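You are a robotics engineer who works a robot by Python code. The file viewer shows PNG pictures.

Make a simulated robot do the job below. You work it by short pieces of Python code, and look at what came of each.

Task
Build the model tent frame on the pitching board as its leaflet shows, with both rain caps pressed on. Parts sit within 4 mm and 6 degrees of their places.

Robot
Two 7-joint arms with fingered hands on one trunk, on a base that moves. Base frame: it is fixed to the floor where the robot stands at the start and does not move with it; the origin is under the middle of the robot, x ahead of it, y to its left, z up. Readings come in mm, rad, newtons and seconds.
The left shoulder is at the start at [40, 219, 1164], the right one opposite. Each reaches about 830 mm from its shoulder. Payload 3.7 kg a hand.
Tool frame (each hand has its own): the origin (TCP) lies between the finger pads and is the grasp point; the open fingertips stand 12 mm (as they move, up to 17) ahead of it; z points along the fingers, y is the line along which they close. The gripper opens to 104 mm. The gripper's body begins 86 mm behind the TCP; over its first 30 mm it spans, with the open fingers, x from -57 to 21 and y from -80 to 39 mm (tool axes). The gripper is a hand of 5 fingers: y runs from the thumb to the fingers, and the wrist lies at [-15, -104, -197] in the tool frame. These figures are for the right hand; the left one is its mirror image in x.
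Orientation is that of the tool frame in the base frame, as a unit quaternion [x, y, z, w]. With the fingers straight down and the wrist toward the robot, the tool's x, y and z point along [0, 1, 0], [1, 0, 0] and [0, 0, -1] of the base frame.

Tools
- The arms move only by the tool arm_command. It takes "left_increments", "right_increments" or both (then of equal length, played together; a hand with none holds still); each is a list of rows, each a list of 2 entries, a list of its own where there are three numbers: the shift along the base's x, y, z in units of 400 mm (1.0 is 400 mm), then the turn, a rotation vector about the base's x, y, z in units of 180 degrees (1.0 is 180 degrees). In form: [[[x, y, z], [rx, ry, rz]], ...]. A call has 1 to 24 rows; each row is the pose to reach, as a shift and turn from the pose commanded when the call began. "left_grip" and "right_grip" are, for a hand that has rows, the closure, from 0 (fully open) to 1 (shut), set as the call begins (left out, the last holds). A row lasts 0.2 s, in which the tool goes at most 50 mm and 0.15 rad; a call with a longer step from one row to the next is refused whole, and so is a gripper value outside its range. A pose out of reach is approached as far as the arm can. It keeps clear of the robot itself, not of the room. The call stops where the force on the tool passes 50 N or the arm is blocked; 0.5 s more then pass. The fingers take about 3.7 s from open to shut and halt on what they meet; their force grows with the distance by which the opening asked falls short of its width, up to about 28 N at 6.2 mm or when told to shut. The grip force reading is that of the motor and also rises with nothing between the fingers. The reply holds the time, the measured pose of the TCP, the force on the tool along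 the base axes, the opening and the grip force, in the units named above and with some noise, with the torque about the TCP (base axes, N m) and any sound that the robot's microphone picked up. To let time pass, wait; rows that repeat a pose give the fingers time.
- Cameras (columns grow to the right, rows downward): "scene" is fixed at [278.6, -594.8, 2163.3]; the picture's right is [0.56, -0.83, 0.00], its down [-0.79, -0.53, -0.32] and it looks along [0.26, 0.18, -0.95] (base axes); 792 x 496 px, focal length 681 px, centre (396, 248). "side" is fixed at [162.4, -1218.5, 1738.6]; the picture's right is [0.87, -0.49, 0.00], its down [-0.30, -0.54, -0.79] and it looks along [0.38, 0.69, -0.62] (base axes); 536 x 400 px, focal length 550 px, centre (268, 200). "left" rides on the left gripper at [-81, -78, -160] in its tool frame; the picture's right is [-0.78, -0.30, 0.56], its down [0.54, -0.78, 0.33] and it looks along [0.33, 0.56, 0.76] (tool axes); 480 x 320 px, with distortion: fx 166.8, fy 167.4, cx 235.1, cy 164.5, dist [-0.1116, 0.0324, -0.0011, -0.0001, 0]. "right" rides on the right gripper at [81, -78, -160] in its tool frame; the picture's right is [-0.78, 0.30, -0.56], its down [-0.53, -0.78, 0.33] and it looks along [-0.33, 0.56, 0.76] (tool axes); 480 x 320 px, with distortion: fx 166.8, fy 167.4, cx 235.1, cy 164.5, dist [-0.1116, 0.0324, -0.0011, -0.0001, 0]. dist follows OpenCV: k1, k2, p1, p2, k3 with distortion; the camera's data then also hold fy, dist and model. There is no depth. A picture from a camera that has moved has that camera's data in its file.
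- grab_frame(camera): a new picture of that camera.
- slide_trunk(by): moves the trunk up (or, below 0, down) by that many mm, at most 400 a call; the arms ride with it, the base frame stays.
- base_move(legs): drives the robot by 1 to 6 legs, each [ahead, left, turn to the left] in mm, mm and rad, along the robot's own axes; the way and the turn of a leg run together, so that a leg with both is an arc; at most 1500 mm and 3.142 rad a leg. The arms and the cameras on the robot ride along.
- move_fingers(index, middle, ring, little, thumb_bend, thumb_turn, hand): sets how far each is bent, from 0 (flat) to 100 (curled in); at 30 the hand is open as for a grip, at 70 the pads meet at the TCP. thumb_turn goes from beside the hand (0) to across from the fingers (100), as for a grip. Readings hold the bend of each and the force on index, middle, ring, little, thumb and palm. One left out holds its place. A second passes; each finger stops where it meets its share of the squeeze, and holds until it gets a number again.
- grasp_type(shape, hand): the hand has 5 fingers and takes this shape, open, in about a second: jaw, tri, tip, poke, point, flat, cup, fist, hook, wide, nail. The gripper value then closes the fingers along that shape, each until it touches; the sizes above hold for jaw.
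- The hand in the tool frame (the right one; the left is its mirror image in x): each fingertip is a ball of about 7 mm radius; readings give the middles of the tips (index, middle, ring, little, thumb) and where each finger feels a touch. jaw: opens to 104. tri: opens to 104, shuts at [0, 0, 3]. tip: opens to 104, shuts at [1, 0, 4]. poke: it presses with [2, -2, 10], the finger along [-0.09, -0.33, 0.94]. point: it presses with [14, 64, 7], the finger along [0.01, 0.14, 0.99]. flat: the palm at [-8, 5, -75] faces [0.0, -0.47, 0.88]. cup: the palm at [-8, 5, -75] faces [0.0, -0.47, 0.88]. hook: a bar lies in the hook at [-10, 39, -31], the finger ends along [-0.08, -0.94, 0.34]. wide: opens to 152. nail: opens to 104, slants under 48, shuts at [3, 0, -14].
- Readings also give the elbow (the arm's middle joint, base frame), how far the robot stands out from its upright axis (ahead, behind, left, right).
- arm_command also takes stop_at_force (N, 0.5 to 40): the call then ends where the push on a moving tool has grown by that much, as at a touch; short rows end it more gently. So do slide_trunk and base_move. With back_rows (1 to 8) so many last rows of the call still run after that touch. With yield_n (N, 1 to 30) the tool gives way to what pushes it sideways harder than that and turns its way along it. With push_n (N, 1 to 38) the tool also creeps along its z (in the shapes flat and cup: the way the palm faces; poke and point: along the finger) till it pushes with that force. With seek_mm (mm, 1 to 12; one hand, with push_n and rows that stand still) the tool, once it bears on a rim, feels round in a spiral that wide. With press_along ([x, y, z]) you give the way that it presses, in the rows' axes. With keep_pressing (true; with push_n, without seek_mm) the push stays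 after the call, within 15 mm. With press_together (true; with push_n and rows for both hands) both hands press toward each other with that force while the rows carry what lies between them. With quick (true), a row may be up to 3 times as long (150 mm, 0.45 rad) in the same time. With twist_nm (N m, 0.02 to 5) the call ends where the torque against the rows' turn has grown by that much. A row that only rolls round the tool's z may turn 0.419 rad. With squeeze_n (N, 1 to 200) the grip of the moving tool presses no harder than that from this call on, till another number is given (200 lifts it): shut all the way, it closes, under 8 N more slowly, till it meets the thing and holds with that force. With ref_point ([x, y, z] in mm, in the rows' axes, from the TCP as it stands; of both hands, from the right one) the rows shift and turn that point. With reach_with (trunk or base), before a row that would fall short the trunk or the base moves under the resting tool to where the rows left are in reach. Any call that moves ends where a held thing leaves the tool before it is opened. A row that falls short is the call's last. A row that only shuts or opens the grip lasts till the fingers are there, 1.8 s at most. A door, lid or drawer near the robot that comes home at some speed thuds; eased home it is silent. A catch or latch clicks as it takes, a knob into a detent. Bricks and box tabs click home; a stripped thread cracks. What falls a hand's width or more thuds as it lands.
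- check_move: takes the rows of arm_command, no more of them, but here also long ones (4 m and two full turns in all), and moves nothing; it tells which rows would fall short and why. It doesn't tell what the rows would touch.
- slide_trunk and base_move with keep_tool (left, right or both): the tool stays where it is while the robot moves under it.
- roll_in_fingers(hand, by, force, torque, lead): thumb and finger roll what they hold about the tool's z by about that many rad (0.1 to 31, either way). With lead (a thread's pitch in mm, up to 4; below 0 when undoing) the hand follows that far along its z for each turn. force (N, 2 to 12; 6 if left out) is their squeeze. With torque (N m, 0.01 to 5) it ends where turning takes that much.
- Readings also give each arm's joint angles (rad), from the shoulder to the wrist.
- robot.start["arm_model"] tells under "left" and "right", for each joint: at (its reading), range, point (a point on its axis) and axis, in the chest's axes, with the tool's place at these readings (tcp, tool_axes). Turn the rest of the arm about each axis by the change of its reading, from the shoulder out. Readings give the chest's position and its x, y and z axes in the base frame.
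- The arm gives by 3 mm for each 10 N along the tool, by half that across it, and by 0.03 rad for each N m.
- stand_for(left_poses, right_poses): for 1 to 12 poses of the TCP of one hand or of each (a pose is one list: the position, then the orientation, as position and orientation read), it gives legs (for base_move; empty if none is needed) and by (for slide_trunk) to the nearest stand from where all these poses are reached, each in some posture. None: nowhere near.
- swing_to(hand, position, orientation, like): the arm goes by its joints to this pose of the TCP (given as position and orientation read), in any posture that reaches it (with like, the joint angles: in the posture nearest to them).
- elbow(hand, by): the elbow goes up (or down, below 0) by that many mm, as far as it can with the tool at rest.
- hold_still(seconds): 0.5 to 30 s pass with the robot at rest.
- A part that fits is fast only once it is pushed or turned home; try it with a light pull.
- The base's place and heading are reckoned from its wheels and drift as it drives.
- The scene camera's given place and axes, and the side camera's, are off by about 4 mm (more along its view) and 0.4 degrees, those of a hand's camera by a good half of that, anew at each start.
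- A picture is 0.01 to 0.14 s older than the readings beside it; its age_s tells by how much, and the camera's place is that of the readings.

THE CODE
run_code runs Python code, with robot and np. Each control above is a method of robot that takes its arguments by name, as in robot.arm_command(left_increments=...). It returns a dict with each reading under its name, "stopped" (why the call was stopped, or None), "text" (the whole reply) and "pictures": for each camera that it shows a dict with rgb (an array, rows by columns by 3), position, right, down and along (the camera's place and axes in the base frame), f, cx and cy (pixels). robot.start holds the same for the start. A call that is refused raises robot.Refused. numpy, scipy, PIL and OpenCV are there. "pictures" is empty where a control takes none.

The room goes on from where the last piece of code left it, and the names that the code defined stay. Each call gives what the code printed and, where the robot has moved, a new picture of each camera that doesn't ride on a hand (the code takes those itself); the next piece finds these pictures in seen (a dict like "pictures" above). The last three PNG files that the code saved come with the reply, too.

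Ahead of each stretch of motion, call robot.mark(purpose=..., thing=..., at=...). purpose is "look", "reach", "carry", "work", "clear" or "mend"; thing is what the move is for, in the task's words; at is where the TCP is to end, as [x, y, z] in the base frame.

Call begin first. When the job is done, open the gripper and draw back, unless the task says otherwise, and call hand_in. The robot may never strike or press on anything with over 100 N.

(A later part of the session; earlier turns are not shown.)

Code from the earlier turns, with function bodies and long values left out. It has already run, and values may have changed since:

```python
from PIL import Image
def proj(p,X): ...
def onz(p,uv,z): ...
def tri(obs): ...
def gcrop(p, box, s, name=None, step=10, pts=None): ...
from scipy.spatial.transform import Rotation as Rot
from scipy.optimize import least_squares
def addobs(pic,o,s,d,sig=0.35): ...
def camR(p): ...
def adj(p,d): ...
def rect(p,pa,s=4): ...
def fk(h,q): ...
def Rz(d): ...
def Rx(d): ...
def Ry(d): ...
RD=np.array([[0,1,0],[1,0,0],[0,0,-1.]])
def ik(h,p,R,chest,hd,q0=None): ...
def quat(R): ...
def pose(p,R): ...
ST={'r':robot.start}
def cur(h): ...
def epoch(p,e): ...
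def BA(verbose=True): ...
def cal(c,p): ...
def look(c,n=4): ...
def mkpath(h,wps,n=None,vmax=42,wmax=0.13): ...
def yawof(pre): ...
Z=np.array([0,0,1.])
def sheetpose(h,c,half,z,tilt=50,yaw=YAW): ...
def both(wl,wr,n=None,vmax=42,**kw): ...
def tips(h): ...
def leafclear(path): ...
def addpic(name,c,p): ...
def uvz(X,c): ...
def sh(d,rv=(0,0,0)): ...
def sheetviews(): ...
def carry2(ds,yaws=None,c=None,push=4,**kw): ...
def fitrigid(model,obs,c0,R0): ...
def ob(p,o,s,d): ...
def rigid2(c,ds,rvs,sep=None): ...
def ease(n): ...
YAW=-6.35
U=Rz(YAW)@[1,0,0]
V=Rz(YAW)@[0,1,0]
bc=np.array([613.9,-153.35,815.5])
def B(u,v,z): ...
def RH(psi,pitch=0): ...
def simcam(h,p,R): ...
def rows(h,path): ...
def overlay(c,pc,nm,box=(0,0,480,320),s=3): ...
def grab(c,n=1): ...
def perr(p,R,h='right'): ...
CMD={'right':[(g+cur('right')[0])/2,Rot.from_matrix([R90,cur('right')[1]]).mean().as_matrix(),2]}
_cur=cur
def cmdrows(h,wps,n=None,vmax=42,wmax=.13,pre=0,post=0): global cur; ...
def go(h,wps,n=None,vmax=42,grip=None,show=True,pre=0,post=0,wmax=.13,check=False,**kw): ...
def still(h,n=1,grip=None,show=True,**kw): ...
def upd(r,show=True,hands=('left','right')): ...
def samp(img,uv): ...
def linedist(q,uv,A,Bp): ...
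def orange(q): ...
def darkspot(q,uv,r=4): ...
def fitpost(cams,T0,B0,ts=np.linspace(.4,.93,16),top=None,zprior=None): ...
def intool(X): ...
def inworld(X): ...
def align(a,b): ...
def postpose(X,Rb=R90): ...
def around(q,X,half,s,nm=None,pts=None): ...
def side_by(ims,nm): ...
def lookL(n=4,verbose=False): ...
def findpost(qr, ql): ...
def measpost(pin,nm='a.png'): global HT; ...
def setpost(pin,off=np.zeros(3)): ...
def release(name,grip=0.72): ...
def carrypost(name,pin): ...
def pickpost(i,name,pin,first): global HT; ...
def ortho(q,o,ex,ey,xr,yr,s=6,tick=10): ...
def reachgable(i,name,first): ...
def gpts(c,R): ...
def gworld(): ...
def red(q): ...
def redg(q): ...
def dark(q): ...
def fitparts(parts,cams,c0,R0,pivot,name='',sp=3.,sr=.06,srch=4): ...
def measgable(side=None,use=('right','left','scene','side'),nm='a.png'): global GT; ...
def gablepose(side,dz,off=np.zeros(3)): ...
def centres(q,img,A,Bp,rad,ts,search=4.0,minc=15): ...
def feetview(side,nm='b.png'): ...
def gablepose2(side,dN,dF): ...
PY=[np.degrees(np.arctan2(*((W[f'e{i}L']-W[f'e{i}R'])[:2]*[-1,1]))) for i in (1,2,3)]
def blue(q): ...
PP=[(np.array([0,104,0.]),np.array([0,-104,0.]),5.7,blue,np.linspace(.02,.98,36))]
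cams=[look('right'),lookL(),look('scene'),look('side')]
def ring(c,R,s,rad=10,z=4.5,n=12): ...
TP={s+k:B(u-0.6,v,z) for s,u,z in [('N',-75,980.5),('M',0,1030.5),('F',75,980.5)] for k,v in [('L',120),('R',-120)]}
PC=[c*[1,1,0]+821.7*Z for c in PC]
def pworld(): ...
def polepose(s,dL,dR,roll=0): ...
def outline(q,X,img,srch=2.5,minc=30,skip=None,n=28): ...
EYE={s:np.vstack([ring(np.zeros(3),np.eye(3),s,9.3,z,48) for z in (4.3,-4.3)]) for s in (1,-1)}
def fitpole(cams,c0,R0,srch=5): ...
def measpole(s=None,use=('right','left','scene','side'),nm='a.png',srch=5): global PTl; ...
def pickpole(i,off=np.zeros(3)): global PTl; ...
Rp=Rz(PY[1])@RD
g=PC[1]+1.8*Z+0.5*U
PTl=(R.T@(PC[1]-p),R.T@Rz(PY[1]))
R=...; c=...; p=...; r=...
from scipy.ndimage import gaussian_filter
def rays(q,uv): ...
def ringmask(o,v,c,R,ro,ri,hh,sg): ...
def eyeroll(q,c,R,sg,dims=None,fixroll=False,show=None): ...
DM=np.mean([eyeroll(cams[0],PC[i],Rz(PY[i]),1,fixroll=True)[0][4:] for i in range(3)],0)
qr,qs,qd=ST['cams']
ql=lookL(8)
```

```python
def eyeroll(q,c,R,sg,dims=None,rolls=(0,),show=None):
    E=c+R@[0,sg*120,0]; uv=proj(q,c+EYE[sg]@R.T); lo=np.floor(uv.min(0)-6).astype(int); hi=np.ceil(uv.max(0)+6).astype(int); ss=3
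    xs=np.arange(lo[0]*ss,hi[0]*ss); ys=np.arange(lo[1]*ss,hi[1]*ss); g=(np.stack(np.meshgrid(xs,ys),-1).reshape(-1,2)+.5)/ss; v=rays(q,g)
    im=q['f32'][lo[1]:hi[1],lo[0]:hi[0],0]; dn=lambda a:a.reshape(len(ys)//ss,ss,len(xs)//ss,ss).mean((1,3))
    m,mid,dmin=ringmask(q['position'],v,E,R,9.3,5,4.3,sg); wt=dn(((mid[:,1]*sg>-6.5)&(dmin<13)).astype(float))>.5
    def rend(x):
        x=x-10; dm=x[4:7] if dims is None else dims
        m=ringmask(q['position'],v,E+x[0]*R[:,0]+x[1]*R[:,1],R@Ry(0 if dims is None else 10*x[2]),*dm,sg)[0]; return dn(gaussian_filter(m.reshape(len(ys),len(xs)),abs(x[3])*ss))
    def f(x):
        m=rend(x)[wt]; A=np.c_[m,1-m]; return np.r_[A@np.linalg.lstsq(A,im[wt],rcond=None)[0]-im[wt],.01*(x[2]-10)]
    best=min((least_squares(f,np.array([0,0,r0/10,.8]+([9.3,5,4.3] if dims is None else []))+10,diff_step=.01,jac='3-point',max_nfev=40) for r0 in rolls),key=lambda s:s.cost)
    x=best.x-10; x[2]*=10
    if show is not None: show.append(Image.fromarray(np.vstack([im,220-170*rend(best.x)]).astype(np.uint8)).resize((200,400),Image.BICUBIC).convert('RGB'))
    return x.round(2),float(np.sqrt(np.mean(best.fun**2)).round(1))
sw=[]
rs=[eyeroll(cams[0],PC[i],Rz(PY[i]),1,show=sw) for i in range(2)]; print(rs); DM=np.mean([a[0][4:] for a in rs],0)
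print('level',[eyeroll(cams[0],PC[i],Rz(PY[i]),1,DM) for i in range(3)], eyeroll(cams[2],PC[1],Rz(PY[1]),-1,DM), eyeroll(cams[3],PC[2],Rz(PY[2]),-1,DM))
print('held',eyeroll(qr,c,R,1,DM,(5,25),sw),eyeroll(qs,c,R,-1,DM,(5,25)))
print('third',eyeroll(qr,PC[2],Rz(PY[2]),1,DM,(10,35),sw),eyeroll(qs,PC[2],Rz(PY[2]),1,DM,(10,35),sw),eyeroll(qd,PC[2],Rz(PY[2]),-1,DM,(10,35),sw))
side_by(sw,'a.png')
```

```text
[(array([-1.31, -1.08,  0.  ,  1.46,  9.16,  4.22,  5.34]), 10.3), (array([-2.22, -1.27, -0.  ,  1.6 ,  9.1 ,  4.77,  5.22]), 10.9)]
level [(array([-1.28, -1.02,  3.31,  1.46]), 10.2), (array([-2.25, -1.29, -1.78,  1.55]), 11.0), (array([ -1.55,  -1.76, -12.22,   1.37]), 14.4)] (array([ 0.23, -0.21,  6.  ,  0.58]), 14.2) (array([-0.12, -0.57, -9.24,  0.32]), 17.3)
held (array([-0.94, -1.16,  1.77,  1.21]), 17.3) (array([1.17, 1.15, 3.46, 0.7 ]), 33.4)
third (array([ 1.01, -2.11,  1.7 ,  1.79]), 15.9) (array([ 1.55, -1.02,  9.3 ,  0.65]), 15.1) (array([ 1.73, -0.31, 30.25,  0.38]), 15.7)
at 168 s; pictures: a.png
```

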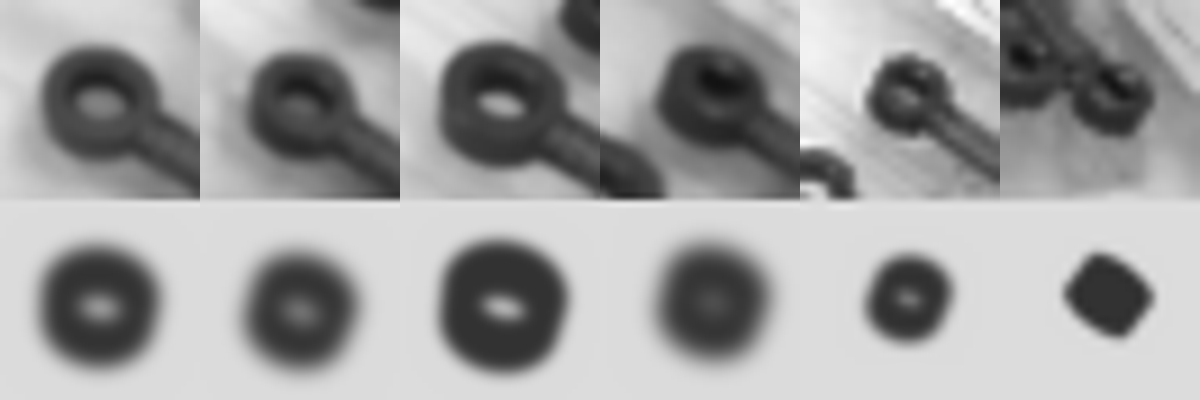

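```python
EYE={s:np.vstack([ring(np.zeros(3),np.eye(3),s,9.0,z,48) for z in (5,-5)]) for s in (1,-1)}
pg,Rg=polepose('N',[0,0,14],[0,0,14]); p,R,_=CMD['right']
r=go('right',[(p+100*Z-15*U+10*V,R),(B(130,-280,1045),Rg),(B(20,-130,1072),Rg),(B(-55,-30,1055),Rg),(pg+15*Z,Rg),(pg,Rg)],vmax=34,check=True); print(r['right_fingertips'],r['right_joint angles'])
c,R=measpole('N',srch=6)
```

```text
t 172.1 stopped: None
  right uvz [-73.62  -2.11 999.  ] F [0.3, 0.0, 0.0] T [0.01, -0.03, 0.0] open 8.6 ff [3.3, 2.3, 0.0, 0.0, 5.6, 0.0]
  {'right_touch': [[8.6, 3.9, 2.8], [-10.0, 4.7, 3.1], None, None, [0.5, -6.4, 3.1]]}
  err uvz [ 1.82 -0.96  0.9 ] rot mrad [-2.98  2.17  6.79]
[[8.6, 9.2, 3.9], [-9.6, 10.1, 3.3], [-24.3, -3.8, -65.3], [-37.4, -4.8, -71.6], [0.6, -12.5, 2.7]] [1.963, 0.086, -1.716, 2.314, 1.288, -1.667, 2.264]
  pole fit n [8, 19, 12, 29] med px [0.18, 0.27, 0.11, 0.06]
  eye edges [(0, 1, 16), (1, 1, 23), (2, 1, 21), (2, -1, 13), (3, 1, 10), (3, -1, 22)] rms 1.3 cam shift [-0.32  0.12 -0.09]
  eyes [-75.34 118.47 994.34] [ -75.44 -121.49  998.59] mid in tool [ 0.57 -1.83  2.5 ] rot in tool deg [ 1.78  0.38 -2.64]
  eye-pin L [ 0.26 -1.53 13.84] R [ 0.16 -1.49 18.09]
at 172 s; pictures: scene, side, a.png
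```

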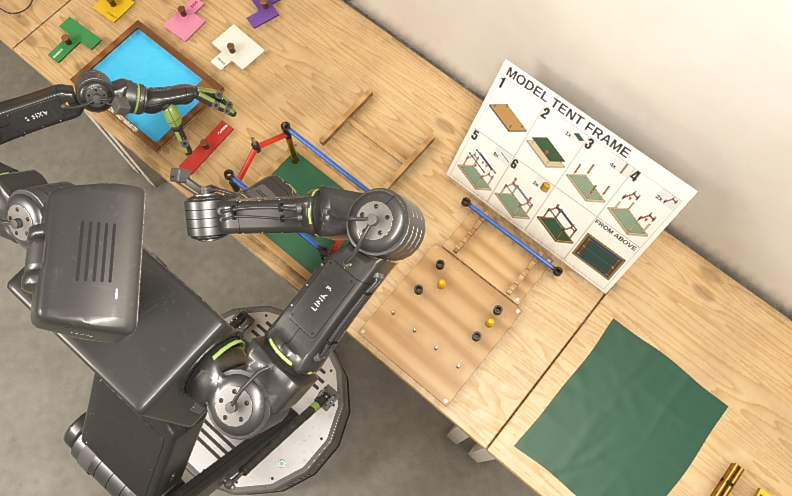

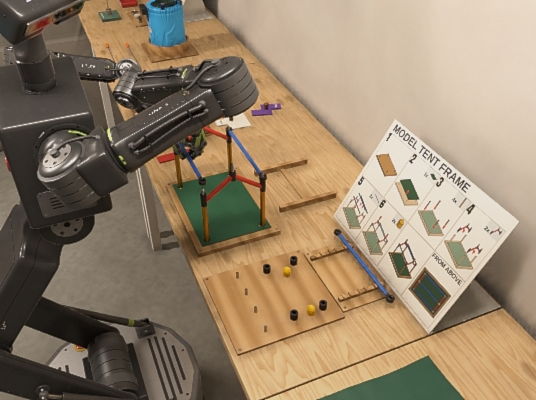

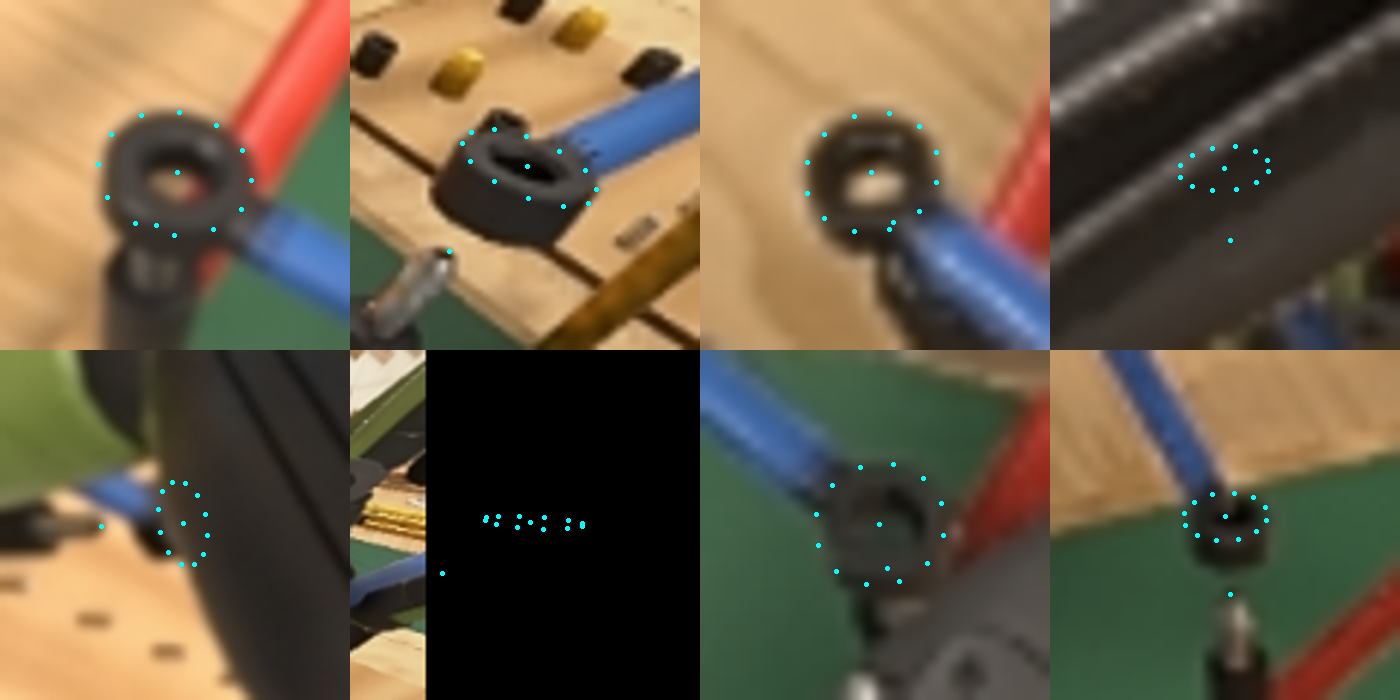

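```python
def relpole(c,R,s,dL,dR):
    # the move that takes the pole as seen to the wanted place, applied to the commanded pose
    pg,Rg=polepose(s,dL,dR); p,Rh=cur('right'); pc,Rc,_=CMD['right']
    return pg+0.6*(pc-p),Rot.from_rotvec(0.5*Rot.from_matrix(Rc@Rh.T).as_rotvec()).as_matrix()@Rg
r=go('right',[relpole(c,R,'N',[0,0,7],[1,0,7])],n=3); print(r['right_fingertips'])
c,R=measpole('N')
```

```text
t 173.6 stopped: None
  right uvz [-73.74  -1.01 991.1 ] F [0.2, 0.5, 0.4] T [0.01, 0.0, -0.03] open 7.5 ff [3.1, 2.5, 0.0, 0.0, 5.5, 0.1]
  {'right_touch': [[8.9, 3.1, 2.6], [-8.8, 3.9, 3.0], None, None, [0.3, -5.5, 2.4]]}
  err uvz [ 0.51 -0.85  1.47] rot mrad [-2.64 -1.04 -1.72]
[[8.6, 9.2, 3.9], [-9.3, 8.9, 3.5], [-24.3, -3.8, -65.3], [-37.4, -4.8, -71.6], [0.2, -11.7, 3.1]]
  pole fit n [12, 11, 13, 30] med px [0.12, 0.35, 0.04, 0.07]
  eye edges [(0, 1, 17), (1, 1, 22), (2, 1, 20), (2, -1, 14), (3, 1, 8), (3, -1, 23)] rms 0.82 cam shift [-0.55 -0.23 -0.24]
  eyes [-70.92 119.31 987.06] [ -80.4 -120.5  988.8] mid in tool [ 0.35 -2.04  3.1 ] rot in tool deg [ 2.79  0.01 -0.4 ]
  eye-pin L [ 4.68 -0.69  6.56] R [-4.8 -0.5  8.3]
at 174 s; pictures: scene, side, a.png
```

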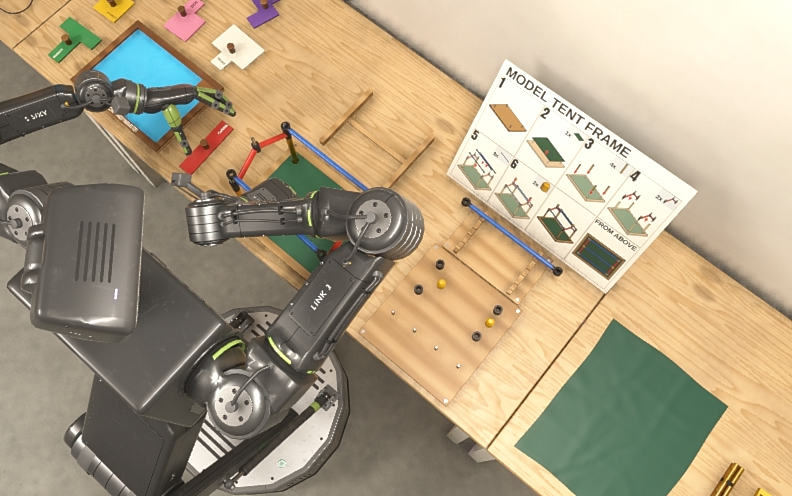

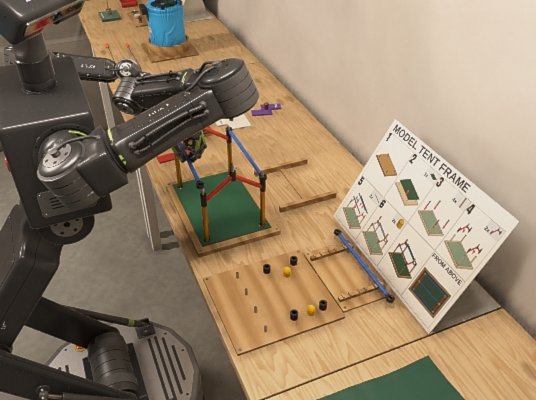

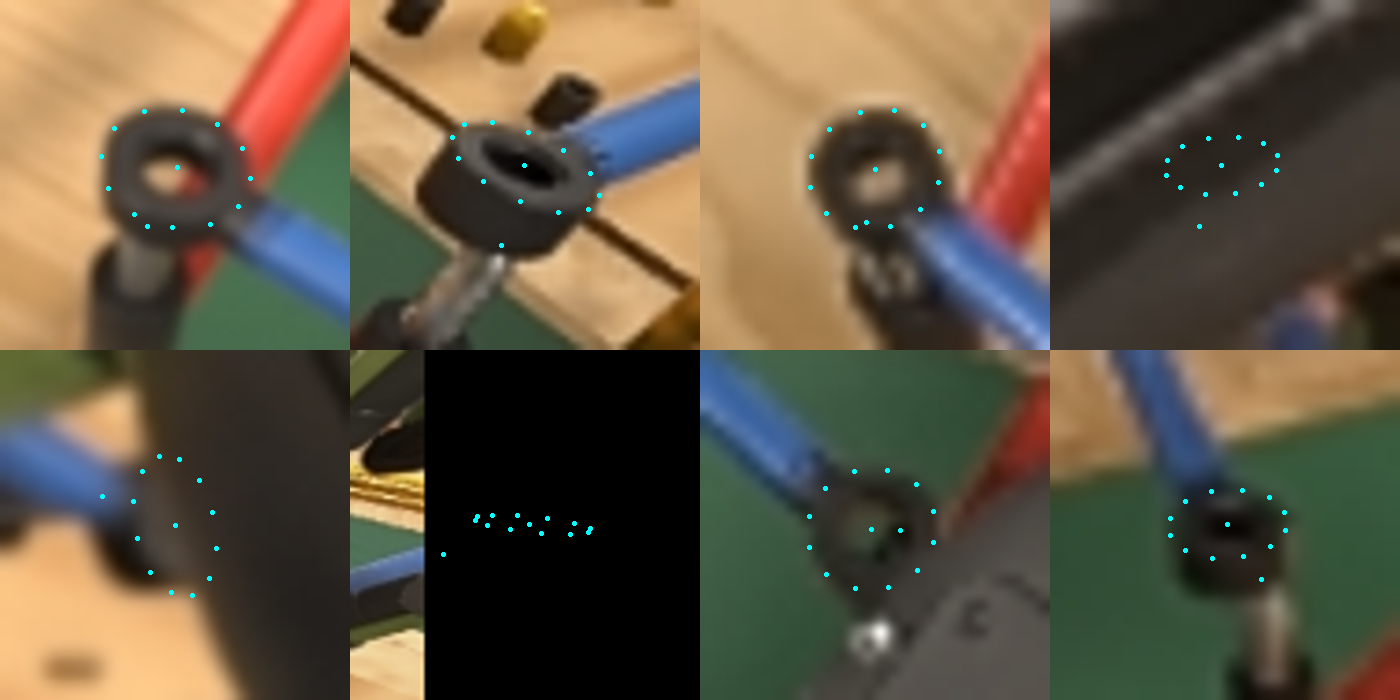

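```python
w=[relpole(c,R,'N',[0,0,6],[0.8,0,6]),relpole(c,R,'N',[0,0,-2],[0.8,0,-2])]
path=[w[0],(0.6*w[0][0]+0.4*w[1][0],w[1][1]),w[1]]
def play(h,path,show=True,**kw):
    global cur
    cur=lambda hh:(CMD[hh][0],CMD[hh][1])
    try: rw=rows(h,path)
    finally: cur=_cur
    r=upd(robot.arm_command(**{h+'_increments':rw},**kw),show,[h])
    CMD[h]=[*cur(h),1] if r['stopped'] else [path[-1][0],path[-1][1],CMD[h][2]]
    if show: perr(*path[-1],h)
    return r
r=play('right',path,stop_at_force=3.5); print(r['right_fingertips'])
c,R=measpole('N')
```

```text
t 174.6 stopped: None
  right uvz [-72.75   0.   980.5 ] F [-0.5, 0.2, 0.4] T [0.0, -0.03, -0.02] open 7.5 ff [3.2, 2.5, 0.0, 0.0, 5.6, 0.0]
  {'right_touch': [[8.7, 4.5, 2.4], [-9.0, 4.0, 3.3], None, None, [0.2, -6.5, 3.6]]}
  err uvz [ 0.81 -0.04 -0.49] rot mrad [-6.95 -0.27  4.66]
[[8.6, 9.2, 3.9], [-9.3, 8.9, 3.5], [-24.3, -3.8, -65.3], [-37.4, -4.8, -71.6], [0.2, -11.7, 3.1]]
  pole fit n [5, 23, 11, 29] med px [0.06, 0.08, 0.07, 0.1]
  eye edges [(0, 1, 14), (1, 1, 23), (2, 1, 21), (2, -1, 10), (3, -1, 21)] rms 1.08 cam shift [-0.31 -0.91 -0.33]
  eyes [-74.91 119.4  976.46] [ -75.04 -120.58  979.74] mid in tool [-0.57 -2.34  2.29] rot in tool deg [ 2.81 -0.45  0.11]
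  eye-pin L [ 0.69 -0.6  -4.04] R [ 0.56 -0.58 -0.76]
at 175 s; pictures: scene, side, a.png
```

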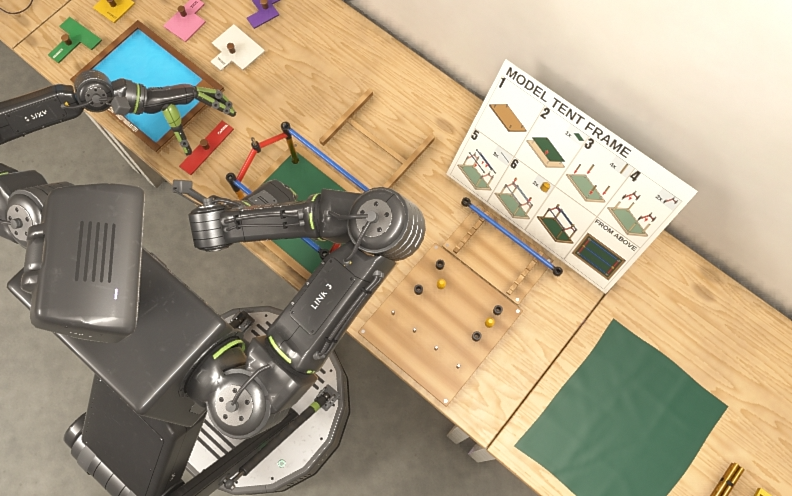

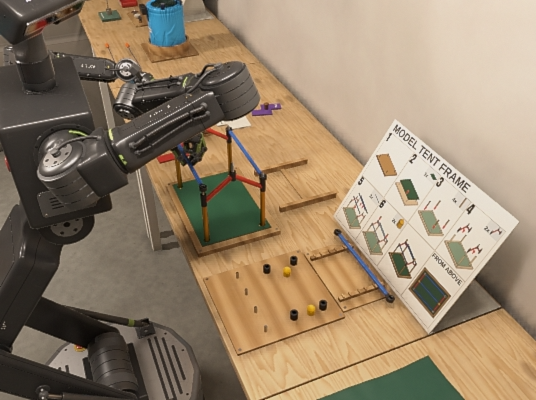

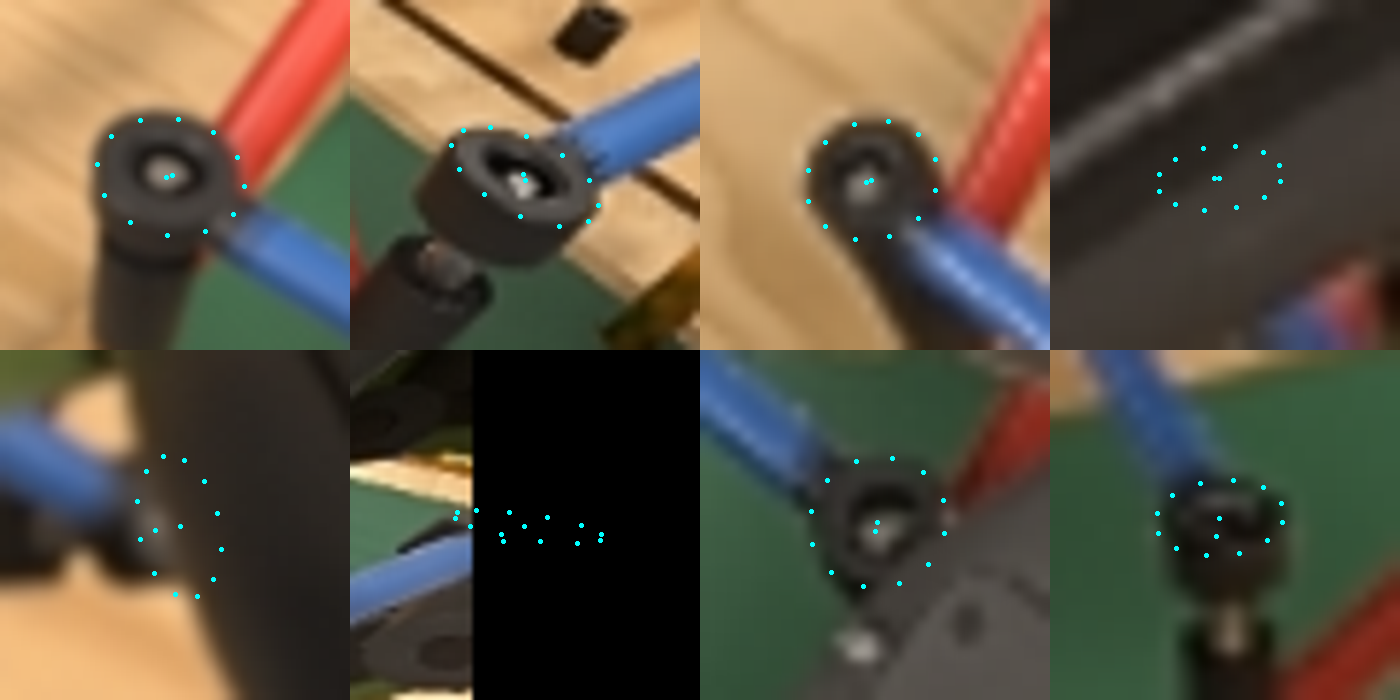

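```python
r=go('right',[relpole(c,R,'N',[0.3,0,-15],[0.6,0,-15])],n=5,stop_at_force=3.5); print(r['right_fingertips'])
c,R=measpole('N')
qs,qd=look('scene',12),look('side',12)
c3,R3,_=fitparts(PP,[qs,qd],PC[2],Rz(PY[2]),np.zeros(3),'pole3',srch=2); print(uvz(c3,bc))
o=Image.new('RGB',(1200,900))
for j,(q,sg) in enumerate([(qs,1),(qs,-1),(qd,-1)]):
    for i,ro in enumerate([10,20,30,40]):
        Rr=R3@Ry(ro); o.paste(around(q,[c3+sg*120*V],10,15,None,proj(q,np.vstack([ring(c3,Rr,sg,9,5),ring(c3,Rr,sg,4.7,5,8)]))),(i*300,j*300))
o.save('b.png')
```

```text
t 176.1 stopped: None
  right uvz [-73.03   0.78 968.4 ] F [-0.1, -0.7, 2.5] T [-0.01, -0.01, -0.03] open 8.7 ff [3.5, 2.5, 0.0, 0.0, 6.3, 0.1]
  {'right_touch': [[8.7, 2.9, 3.1], [-9.0, 4.2, 1.8], None, None, [-0.1, -5.7, 1.6]]}
  err uvz [0.38 0.19 0.2 ] rot mrad [-2.82 -1.51 -0.43]
[[9.6, 7.6, 3.9], [-9.2, 8.5, 1.8], [-24.3, -3.8, -65.3], [-37.4, -4.8, -71.6], [0.2, -11.7, 3.1]]
  pole fit n [9, 27, 12, 33] med px [0.03, 0.07, 0.19, 0.1]
  eye edges [(0, 1, 15), (1, 1, 17), (2, 1, 19), (2, -1, 10), (3, -1, 15)] rms 1.41 cam shift [ 0.17 -0.3   0.  ]
  eyes [-75.59 120.62 966.92] [ -73.52 -119.37  967.14] mid in tool [-0.16 -1.59  1.29] rot in tool deg [ 0.39 -0.51 -0.48]
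  eye-pin L [  0.01   0.62 -13.58] R [  2.08   0.63 -13.36]
  pole3 fit n [36, 36] med px [0.03, 0.03]
[ 235.11 -344.94  820.52]
at 176 s; pictures: scene, side, a.png, b.png
```

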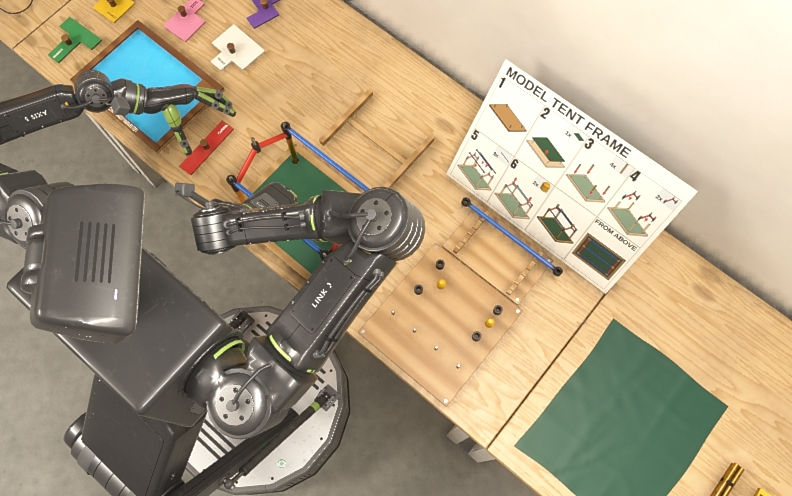

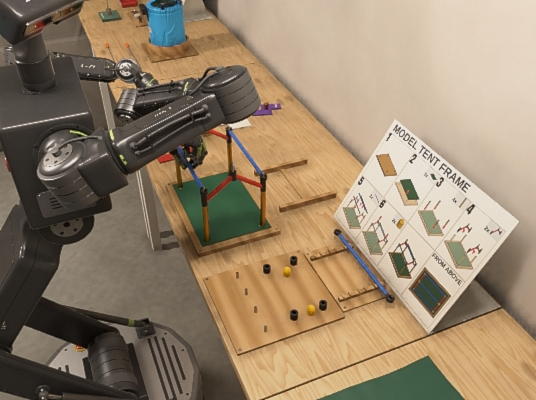

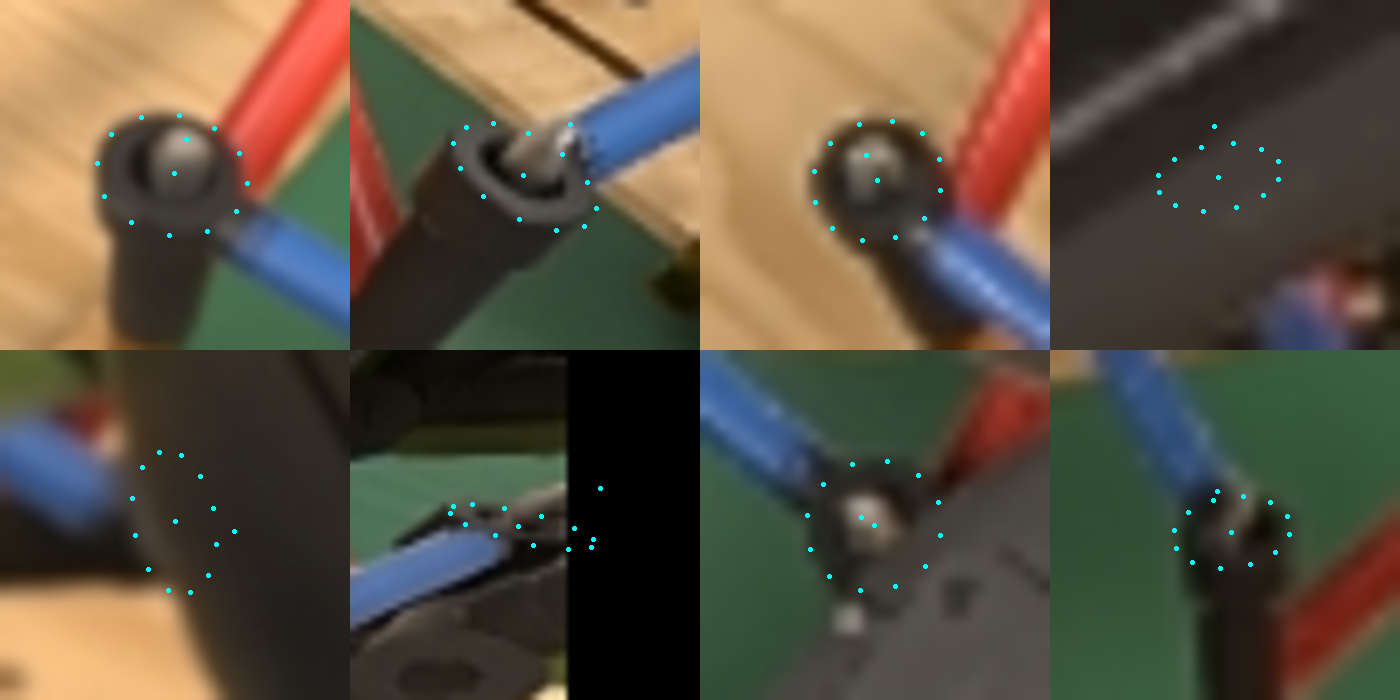

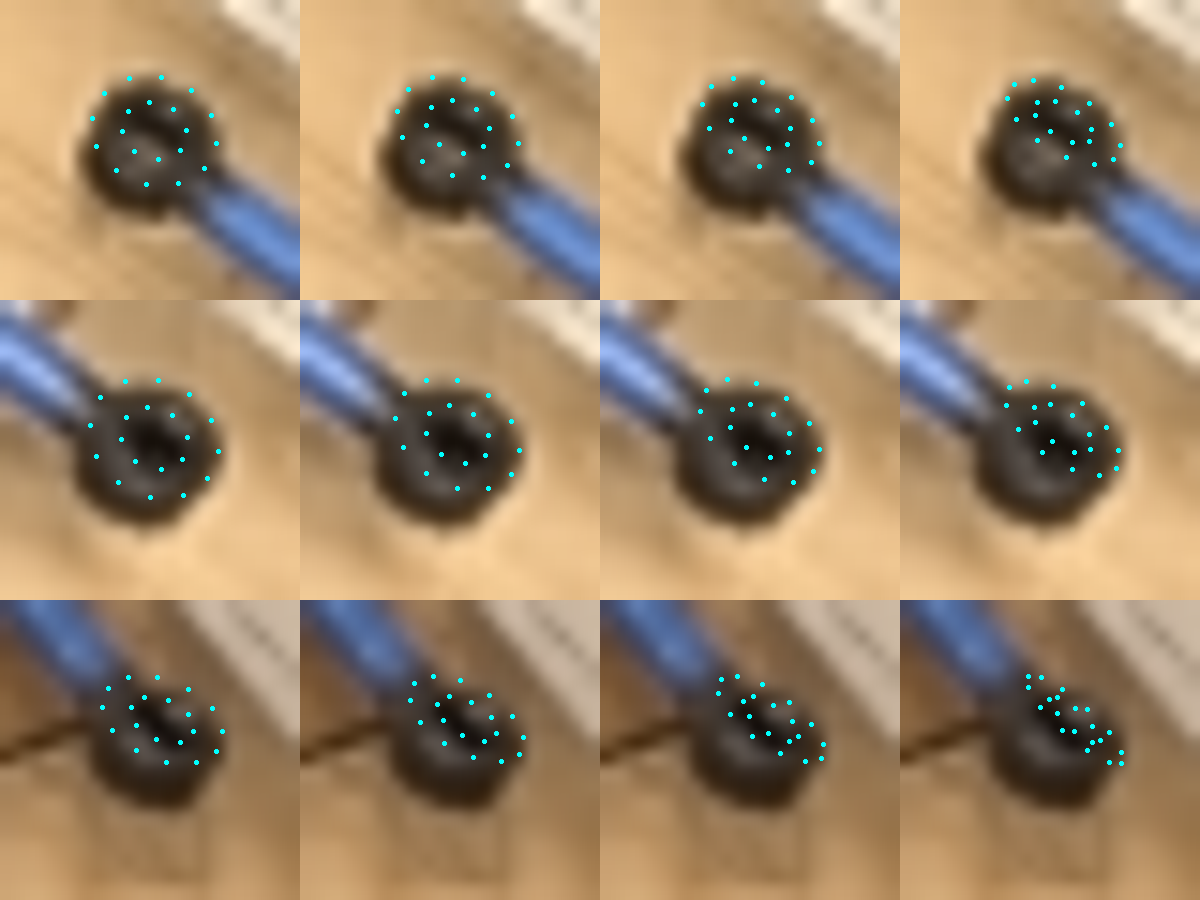

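```python
import inspect
print(CMD['right'])
print(cur('right'))
print({k:np.round(uvz(v,bc),1) for k,v in TP.items()})
print(PC,PY,PTl,RD)
print(c3,R3)
```

```text
[array([ 541.01, -144.65,  968.2 ]), array([[ 0.11,  0.99,  0.05],
       [ 0.99, -0.11,  0.01],
       [ 0.01,  0.05, -1.  ]]), 4]
(array([ 541.4, -144.5,  968.4]), array([[ 0.11,  0.99,  0.05],
       [ 0.99, -0.11,  0.  ],
       [ 0.01,  0.05, -1.  ]]))
{'NL': array([-75.6, 120. , 980.5]), 'NR': array([ -75.6, -120. ,  980.5]), 'ML': array([  -0.6,  120. , 1030.5]), 'MR': array([  -0.6, -120. , 1030.5]), 'FL': array([ 74.4, 120. , 980.5]), 'FR': array([  74.4, -120. ,  980.5])}
[array([ 727.37, -511.23,  821.7 ]), array([ 766.5, -523.1,  821.7]), array([ 806.68, -522.01,  821.7 ])] [-6.85, np.float64(-6.45404669794245), np.float64(-6.40176582880676)] (array([-0.16, -1.59,  1.29]), array([[ 0.01,  1.  ,  0.01],
       [ 1.  , -0.01,  0.01],
       [ 0.01,  0.01, -1.  ]])) [[ 0.  1.  0.]
 [ 1.  0.  0.]
 [ 0.  0. -1.]]
[ 809.42 -522.18  820.52] [[ 0.99  0.11 -0.  ]
 [-0.11  0.99 -0.  ]
 [ 0.    0.    1.  ]]
at 176 s; pictures: none, as the robot has not moved
```

```python
r=release('second long pole of the tent frame',0.80)
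print(r['right_opening'] if 'right_opening' in r else '', r['right_force'])
print(uvz(c3,bc),uvz(PC[2],bc))
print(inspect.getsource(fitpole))
q=look('side'); q2=look('scene')
a=around(q,[c3],60,5,None); b=around(q2,[c3],90,3.3,None)
side_by([a,b]).save('b.png') if hasattr(side_by([a,b]),'save') else None
```

```text
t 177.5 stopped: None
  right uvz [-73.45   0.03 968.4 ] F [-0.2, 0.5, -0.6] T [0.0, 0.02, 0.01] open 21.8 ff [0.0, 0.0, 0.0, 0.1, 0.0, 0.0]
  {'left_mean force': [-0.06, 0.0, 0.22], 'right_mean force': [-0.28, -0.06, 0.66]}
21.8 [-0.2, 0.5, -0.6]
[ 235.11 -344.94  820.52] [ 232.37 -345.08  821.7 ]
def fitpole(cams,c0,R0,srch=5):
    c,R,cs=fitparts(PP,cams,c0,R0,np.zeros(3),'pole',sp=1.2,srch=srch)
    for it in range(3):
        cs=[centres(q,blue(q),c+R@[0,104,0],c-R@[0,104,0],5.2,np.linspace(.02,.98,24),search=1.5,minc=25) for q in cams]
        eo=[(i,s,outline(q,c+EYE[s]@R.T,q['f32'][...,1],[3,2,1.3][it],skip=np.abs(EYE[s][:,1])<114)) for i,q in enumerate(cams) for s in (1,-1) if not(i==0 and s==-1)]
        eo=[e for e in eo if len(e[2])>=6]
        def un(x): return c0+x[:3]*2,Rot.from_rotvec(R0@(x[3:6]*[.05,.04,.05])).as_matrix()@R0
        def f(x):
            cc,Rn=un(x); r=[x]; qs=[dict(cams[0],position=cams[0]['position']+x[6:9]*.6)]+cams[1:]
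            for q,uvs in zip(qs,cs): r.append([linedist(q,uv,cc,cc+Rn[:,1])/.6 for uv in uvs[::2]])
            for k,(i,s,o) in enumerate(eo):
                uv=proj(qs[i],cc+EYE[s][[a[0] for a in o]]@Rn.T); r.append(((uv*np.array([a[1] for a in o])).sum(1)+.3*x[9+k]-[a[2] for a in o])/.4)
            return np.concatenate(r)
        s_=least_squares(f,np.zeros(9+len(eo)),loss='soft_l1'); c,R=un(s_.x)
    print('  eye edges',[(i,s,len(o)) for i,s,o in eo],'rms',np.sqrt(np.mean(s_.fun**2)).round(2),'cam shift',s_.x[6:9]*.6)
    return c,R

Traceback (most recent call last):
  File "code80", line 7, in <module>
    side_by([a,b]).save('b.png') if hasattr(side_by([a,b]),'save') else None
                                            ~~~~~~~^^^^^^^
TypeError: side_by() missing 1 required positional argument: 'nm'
at 177 s; pictures: scene, side
```

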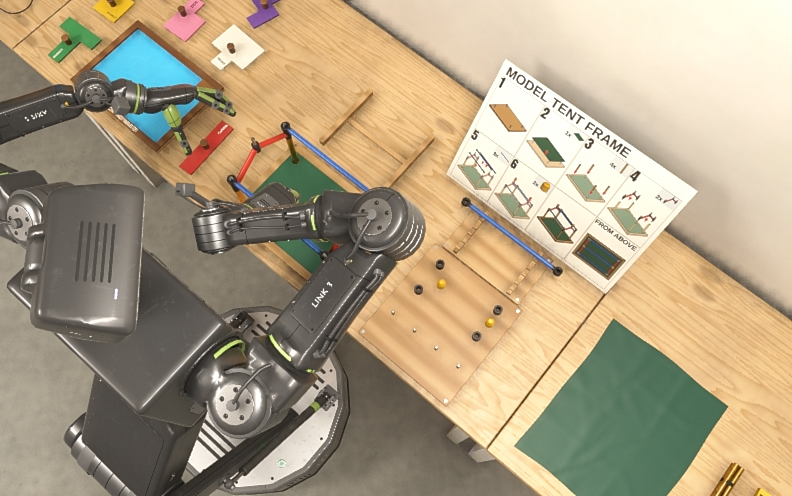

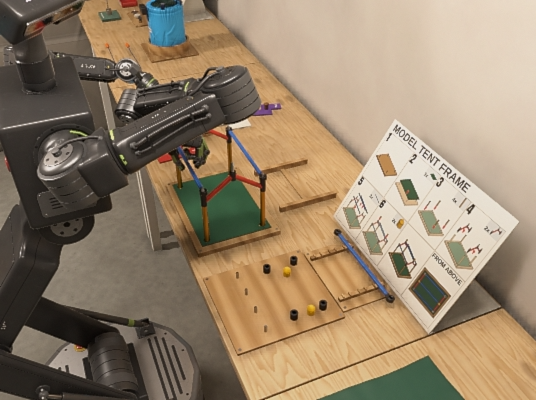

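```python
q=look('side',8); q2=look('scene',8)
R3=Rz(PY[2]); c3=B(234.3,-345,821.3)
ims=[]
for qq in (q,q2):
    for sg in (1,-1):
        ims.append(around(qq,[c3+R3@[0,120*sg,0]],12,14,None))
side_by(ims,'b.png')
Rp=Rz(PY[2])@RD
wps=[(B(-68,-5,1005),RH(0,1)),(B(-50,-35,1058),RH(0)),(B(20,-130,1075),RH(0)),(B(130,-270,1040),RH(0)),(B(215,-340,930),Rp),(c3+34*Z-1*U,Rp)]
path,rw=cmdrows('right',wps)
print(len(rw)); print(robot.check_move(right_increments=rw)['text'])
for p,R in path: print(uvz(p,bc))
```

```text
17
every row is in reach
right fingertips at the last pose, as now bent (base frame): [[827.0, -515.0, 852.0], [824.0, -532.0, 853.0], [799.0, -546.0, 914.0], [796.0, -557.0, 920.0], [790.0, -520.0, 853.0]]
[-71.02  -1.45 987.99]
[ -63.39  -12.   1025.81]
[ -51.18  -33.12 1056.98]
[ -29.19  -64.85 1067.49]
[  -5.39  -96.65 1072.91]
[  18.87 -128.51 1075.  ]
[  42.79 -160.62 1073.01]
[  66.34 -192.59 1067.45]
[  90.05 -223.81 1059.04]
[ 114.58 -253.53 1047.97]
[ 140.48 -280.26 1033.22]
[ 164.68 -302.77 1010.61]
[ 186.59 -321.42  982.74]
[ 205.87 -335.38  950.53]
[ 220.52 -341.93  913.9 ]
[ 230.11 -344.79  875.09]
[ 233.3 -345.   855.3]
at 177 s; pictures: scene, side, b.png
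```

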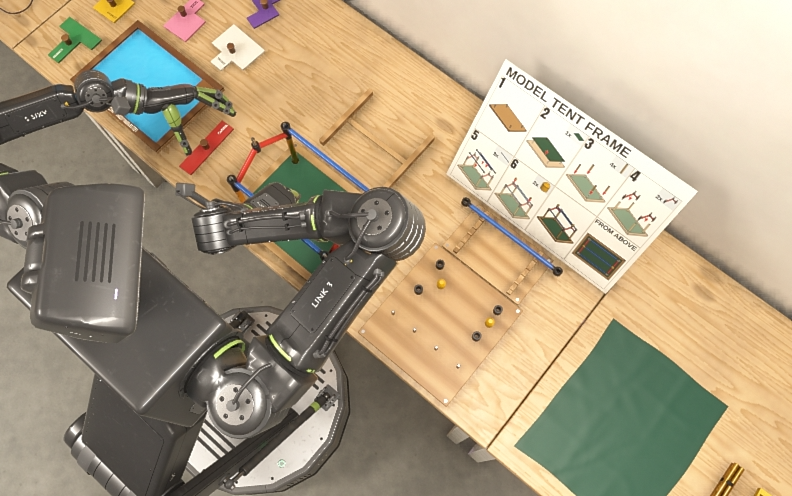

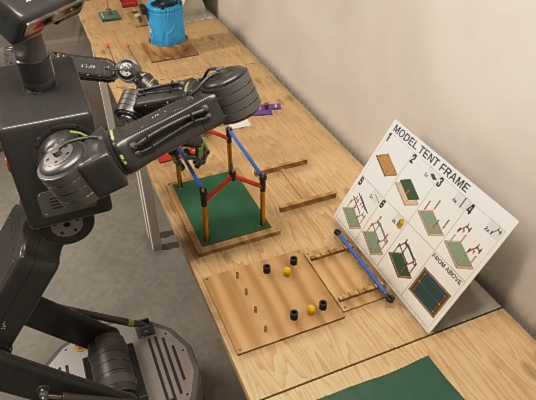

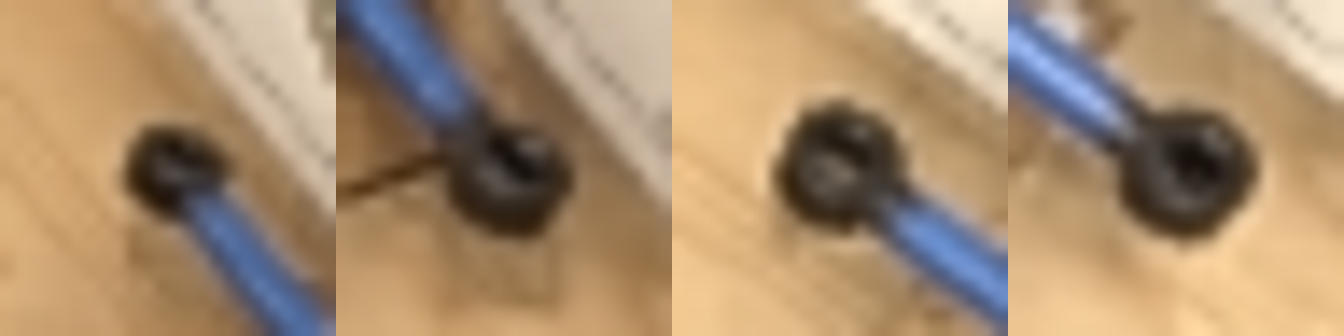

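```python
robot.mark(purpose='reach',thing='third long pole of the tent frame',at=c3.tolist())
r=go('right',wps)
qr=look('right',6); q=look('side',4); q2=look('scene',4); ql=lookL()
Image.fromarray(qr['rgb']).resize((960,640),Image.LANCZOS).save('a.png')
ims=[around(qr,[c3+R3@[0,120,0]],22,10,None,proj(qr,ring(c3,R3@Ry(17),1,9.1,5))),around(qr,[c3+R3@[0,120,0]],22,10,None),around(ql,[TP['NL']-10*Z],22,10,None)]
side_by(ims,'b.png')
```

```text
t 181.4 stopped: None
  right uvz [ 232.2  -341.56  856.3 ] F [0.2, -0.8, -0.5] T [0.0, -0.03, 0.0] open 22.1 ff [0.1, 0.1, 0.0, 0.0, 0.1, 0.0]
  err uvz [-1.1   3.44  1.  ] rot mrad [ 1.49 -1.33  1.36]
at 181 s; pictures: scene, side, a.png, b.png
```

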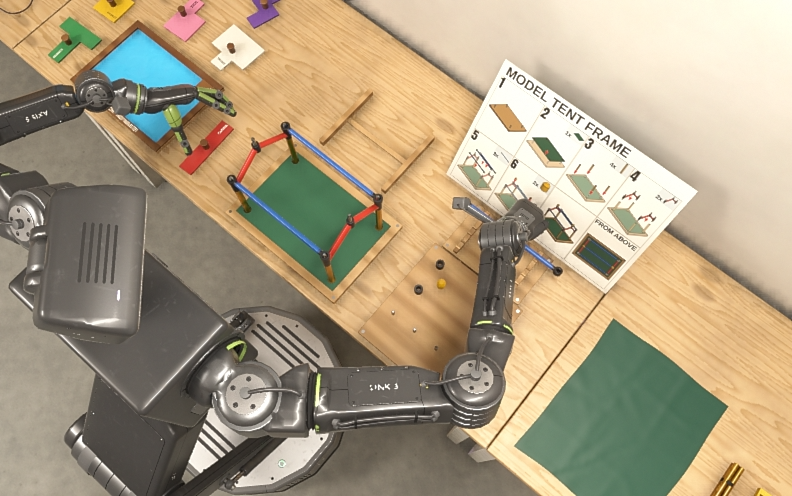

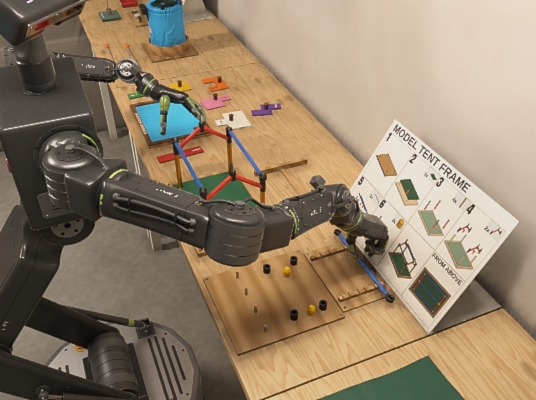

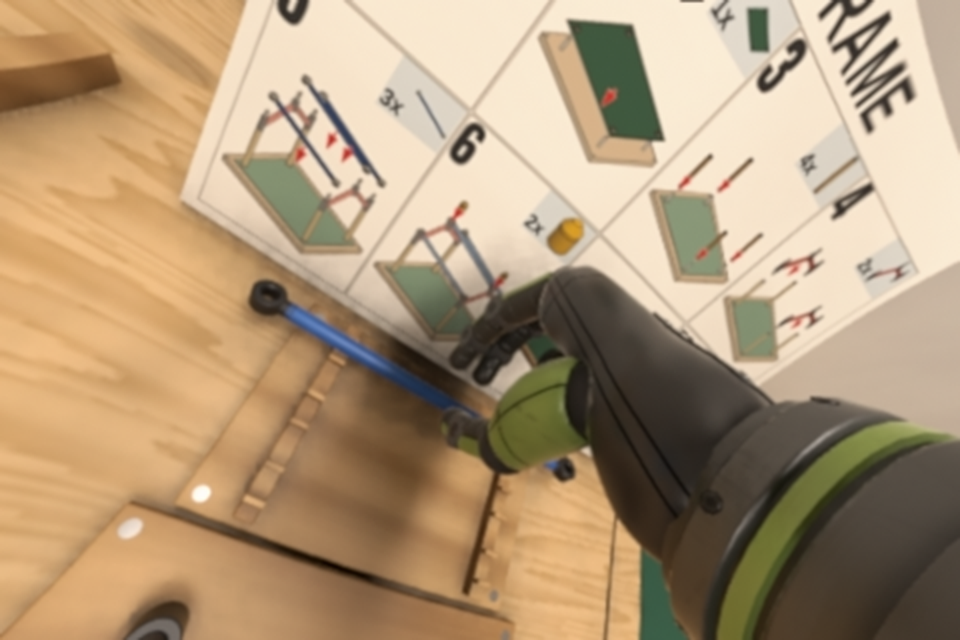

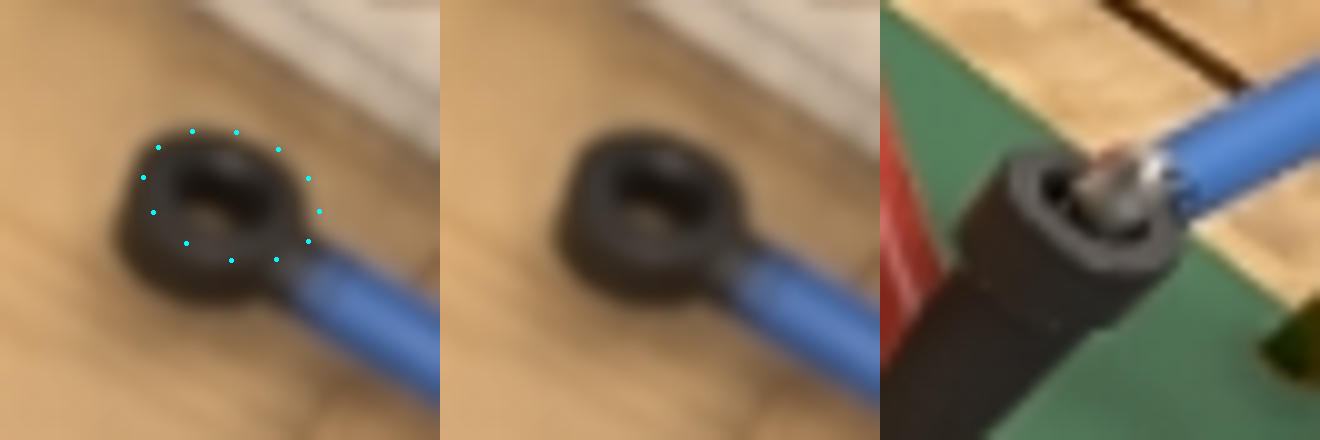

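```python
c,R=fitpole([qr,q2,q],c3,R3@Ry(17))
print(uvz(c,bc),np.degrees(Rot.from_matrix(Rz(YAW).T@R).as_rotvec()))
c_,R_=fitpole([qr,q2,q],c3,R3@Ry(8))
print(uvz(c_,bc),np.degrees(Rot.from_matrix(Rz(YAW).T@R_).as_rotvec()))
print(uvz(CMD['right'][0],bc),uvz(cur('right')[0],bc))
```

```text
pole fit n [19, 12, 28] med px [0.07, 0.05, 0.06]
  eye edges [(0, 1, 19), (1, 1, 12), (1, -1, 19), (2, 1, 20), (2, -1, 19)] rms 0.93 cam shift [ 0.49 -1.37  0.11]
[ 235.32 -344.92  819.83] [ 0.14 20.06  0.08]
  pole fit n [19, 12, 28] med px [0.07, 0.05, 0.06]
  eye edges [(0, 1, 20), (1, 1, 11), (1, -1, 19), (2, 1, 21), (2, -1, 19)] rms 1.03 cam shift [ 0.29 -1.43  0.06]
[ 235.16 -345.03  819.93] [ 0.19 18.33  0.17]
[ 233.08 -344.31  855.5 ] [ 232.2  -341.56  856.3 ]
at 181 s; pictures: none, as the robot has not moved
```

```python
PC[2]=B(234.5,-345,821.3)
ok=pickpole(2); print(ok)
if ok:
    PTl=(PTl[0],PTl[1]@Ry(18))
    c,R=measpole(None,use=('right','scene','side'))
    print(np.degrees(Rot.from_matrix(Rz(YAW).T@R).as_rotvec()))
    qr=ST['cams'][0]; p=cur('right')[0]
    side_by([around(qr,[p],40,6),around(qr,[c+R@[0,120,0]],22,10,None)],'b.png')
```

```text
t 183.1 stopped: None
  right uvz [ 235.27 -344.74  824.5 ] F [0.4, 0.0, 0.0] T [0.02, -0.01, 0.0] open 22.1 ff [0.1, 0.0, 0.1, 0.1, 0.1, 0.1]
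  err uvz [0.77 0.26 1.4 ] rot mrad [ 0.16 -2.82  1.36]
t 184.6 stopped: None
  right uvz [ 235.17 -344.75  824.3 ] F [0.1, 0.4, -0.5] T [-0.01, 0.02, -0.01] open 8.8 ff [3.2, 2.6, 0.1, 0.0, 5.8, 0.0]
  {'left_mean force': [-0.22, 0.05, 0.02], 'right_mean force': [-0.23, 0.21, 0.16], 'right_touch': [[8.0, 4.2, 4.2], [-9.3, 5.8, 4.1], None, None, [-0.4, -5.4, 2.9]]}
[[8.5, 10.3, 3.9], [-8.4, 9.7, 2.8], [-25.1, -7.8, -59.9], [-36.8, -7.5, -65.9], [-0.6, -10.2, 2.0]] 7.7
True
  pole fit n [19, 23, 19] med px [0.05, 0.05, 0.11]
  eye edges [(0, 1, 19), (1, 1, 18), (1, -1, 19), (2, -1, 19)] rms 0.81 cam shift [ 0.24 -0.27  0.13]
  eyes [ 233.76 -225.43  823.4 ] [ 235.47 -465.4   819.61] mid in tool [-0.66 -0.56  2.8 ] rot in tool deg [20.02  0.74 -0.52]
[ 0.82 19.94  0.56]
at 185 s; pictures: scene, side, a.png, b.png
```

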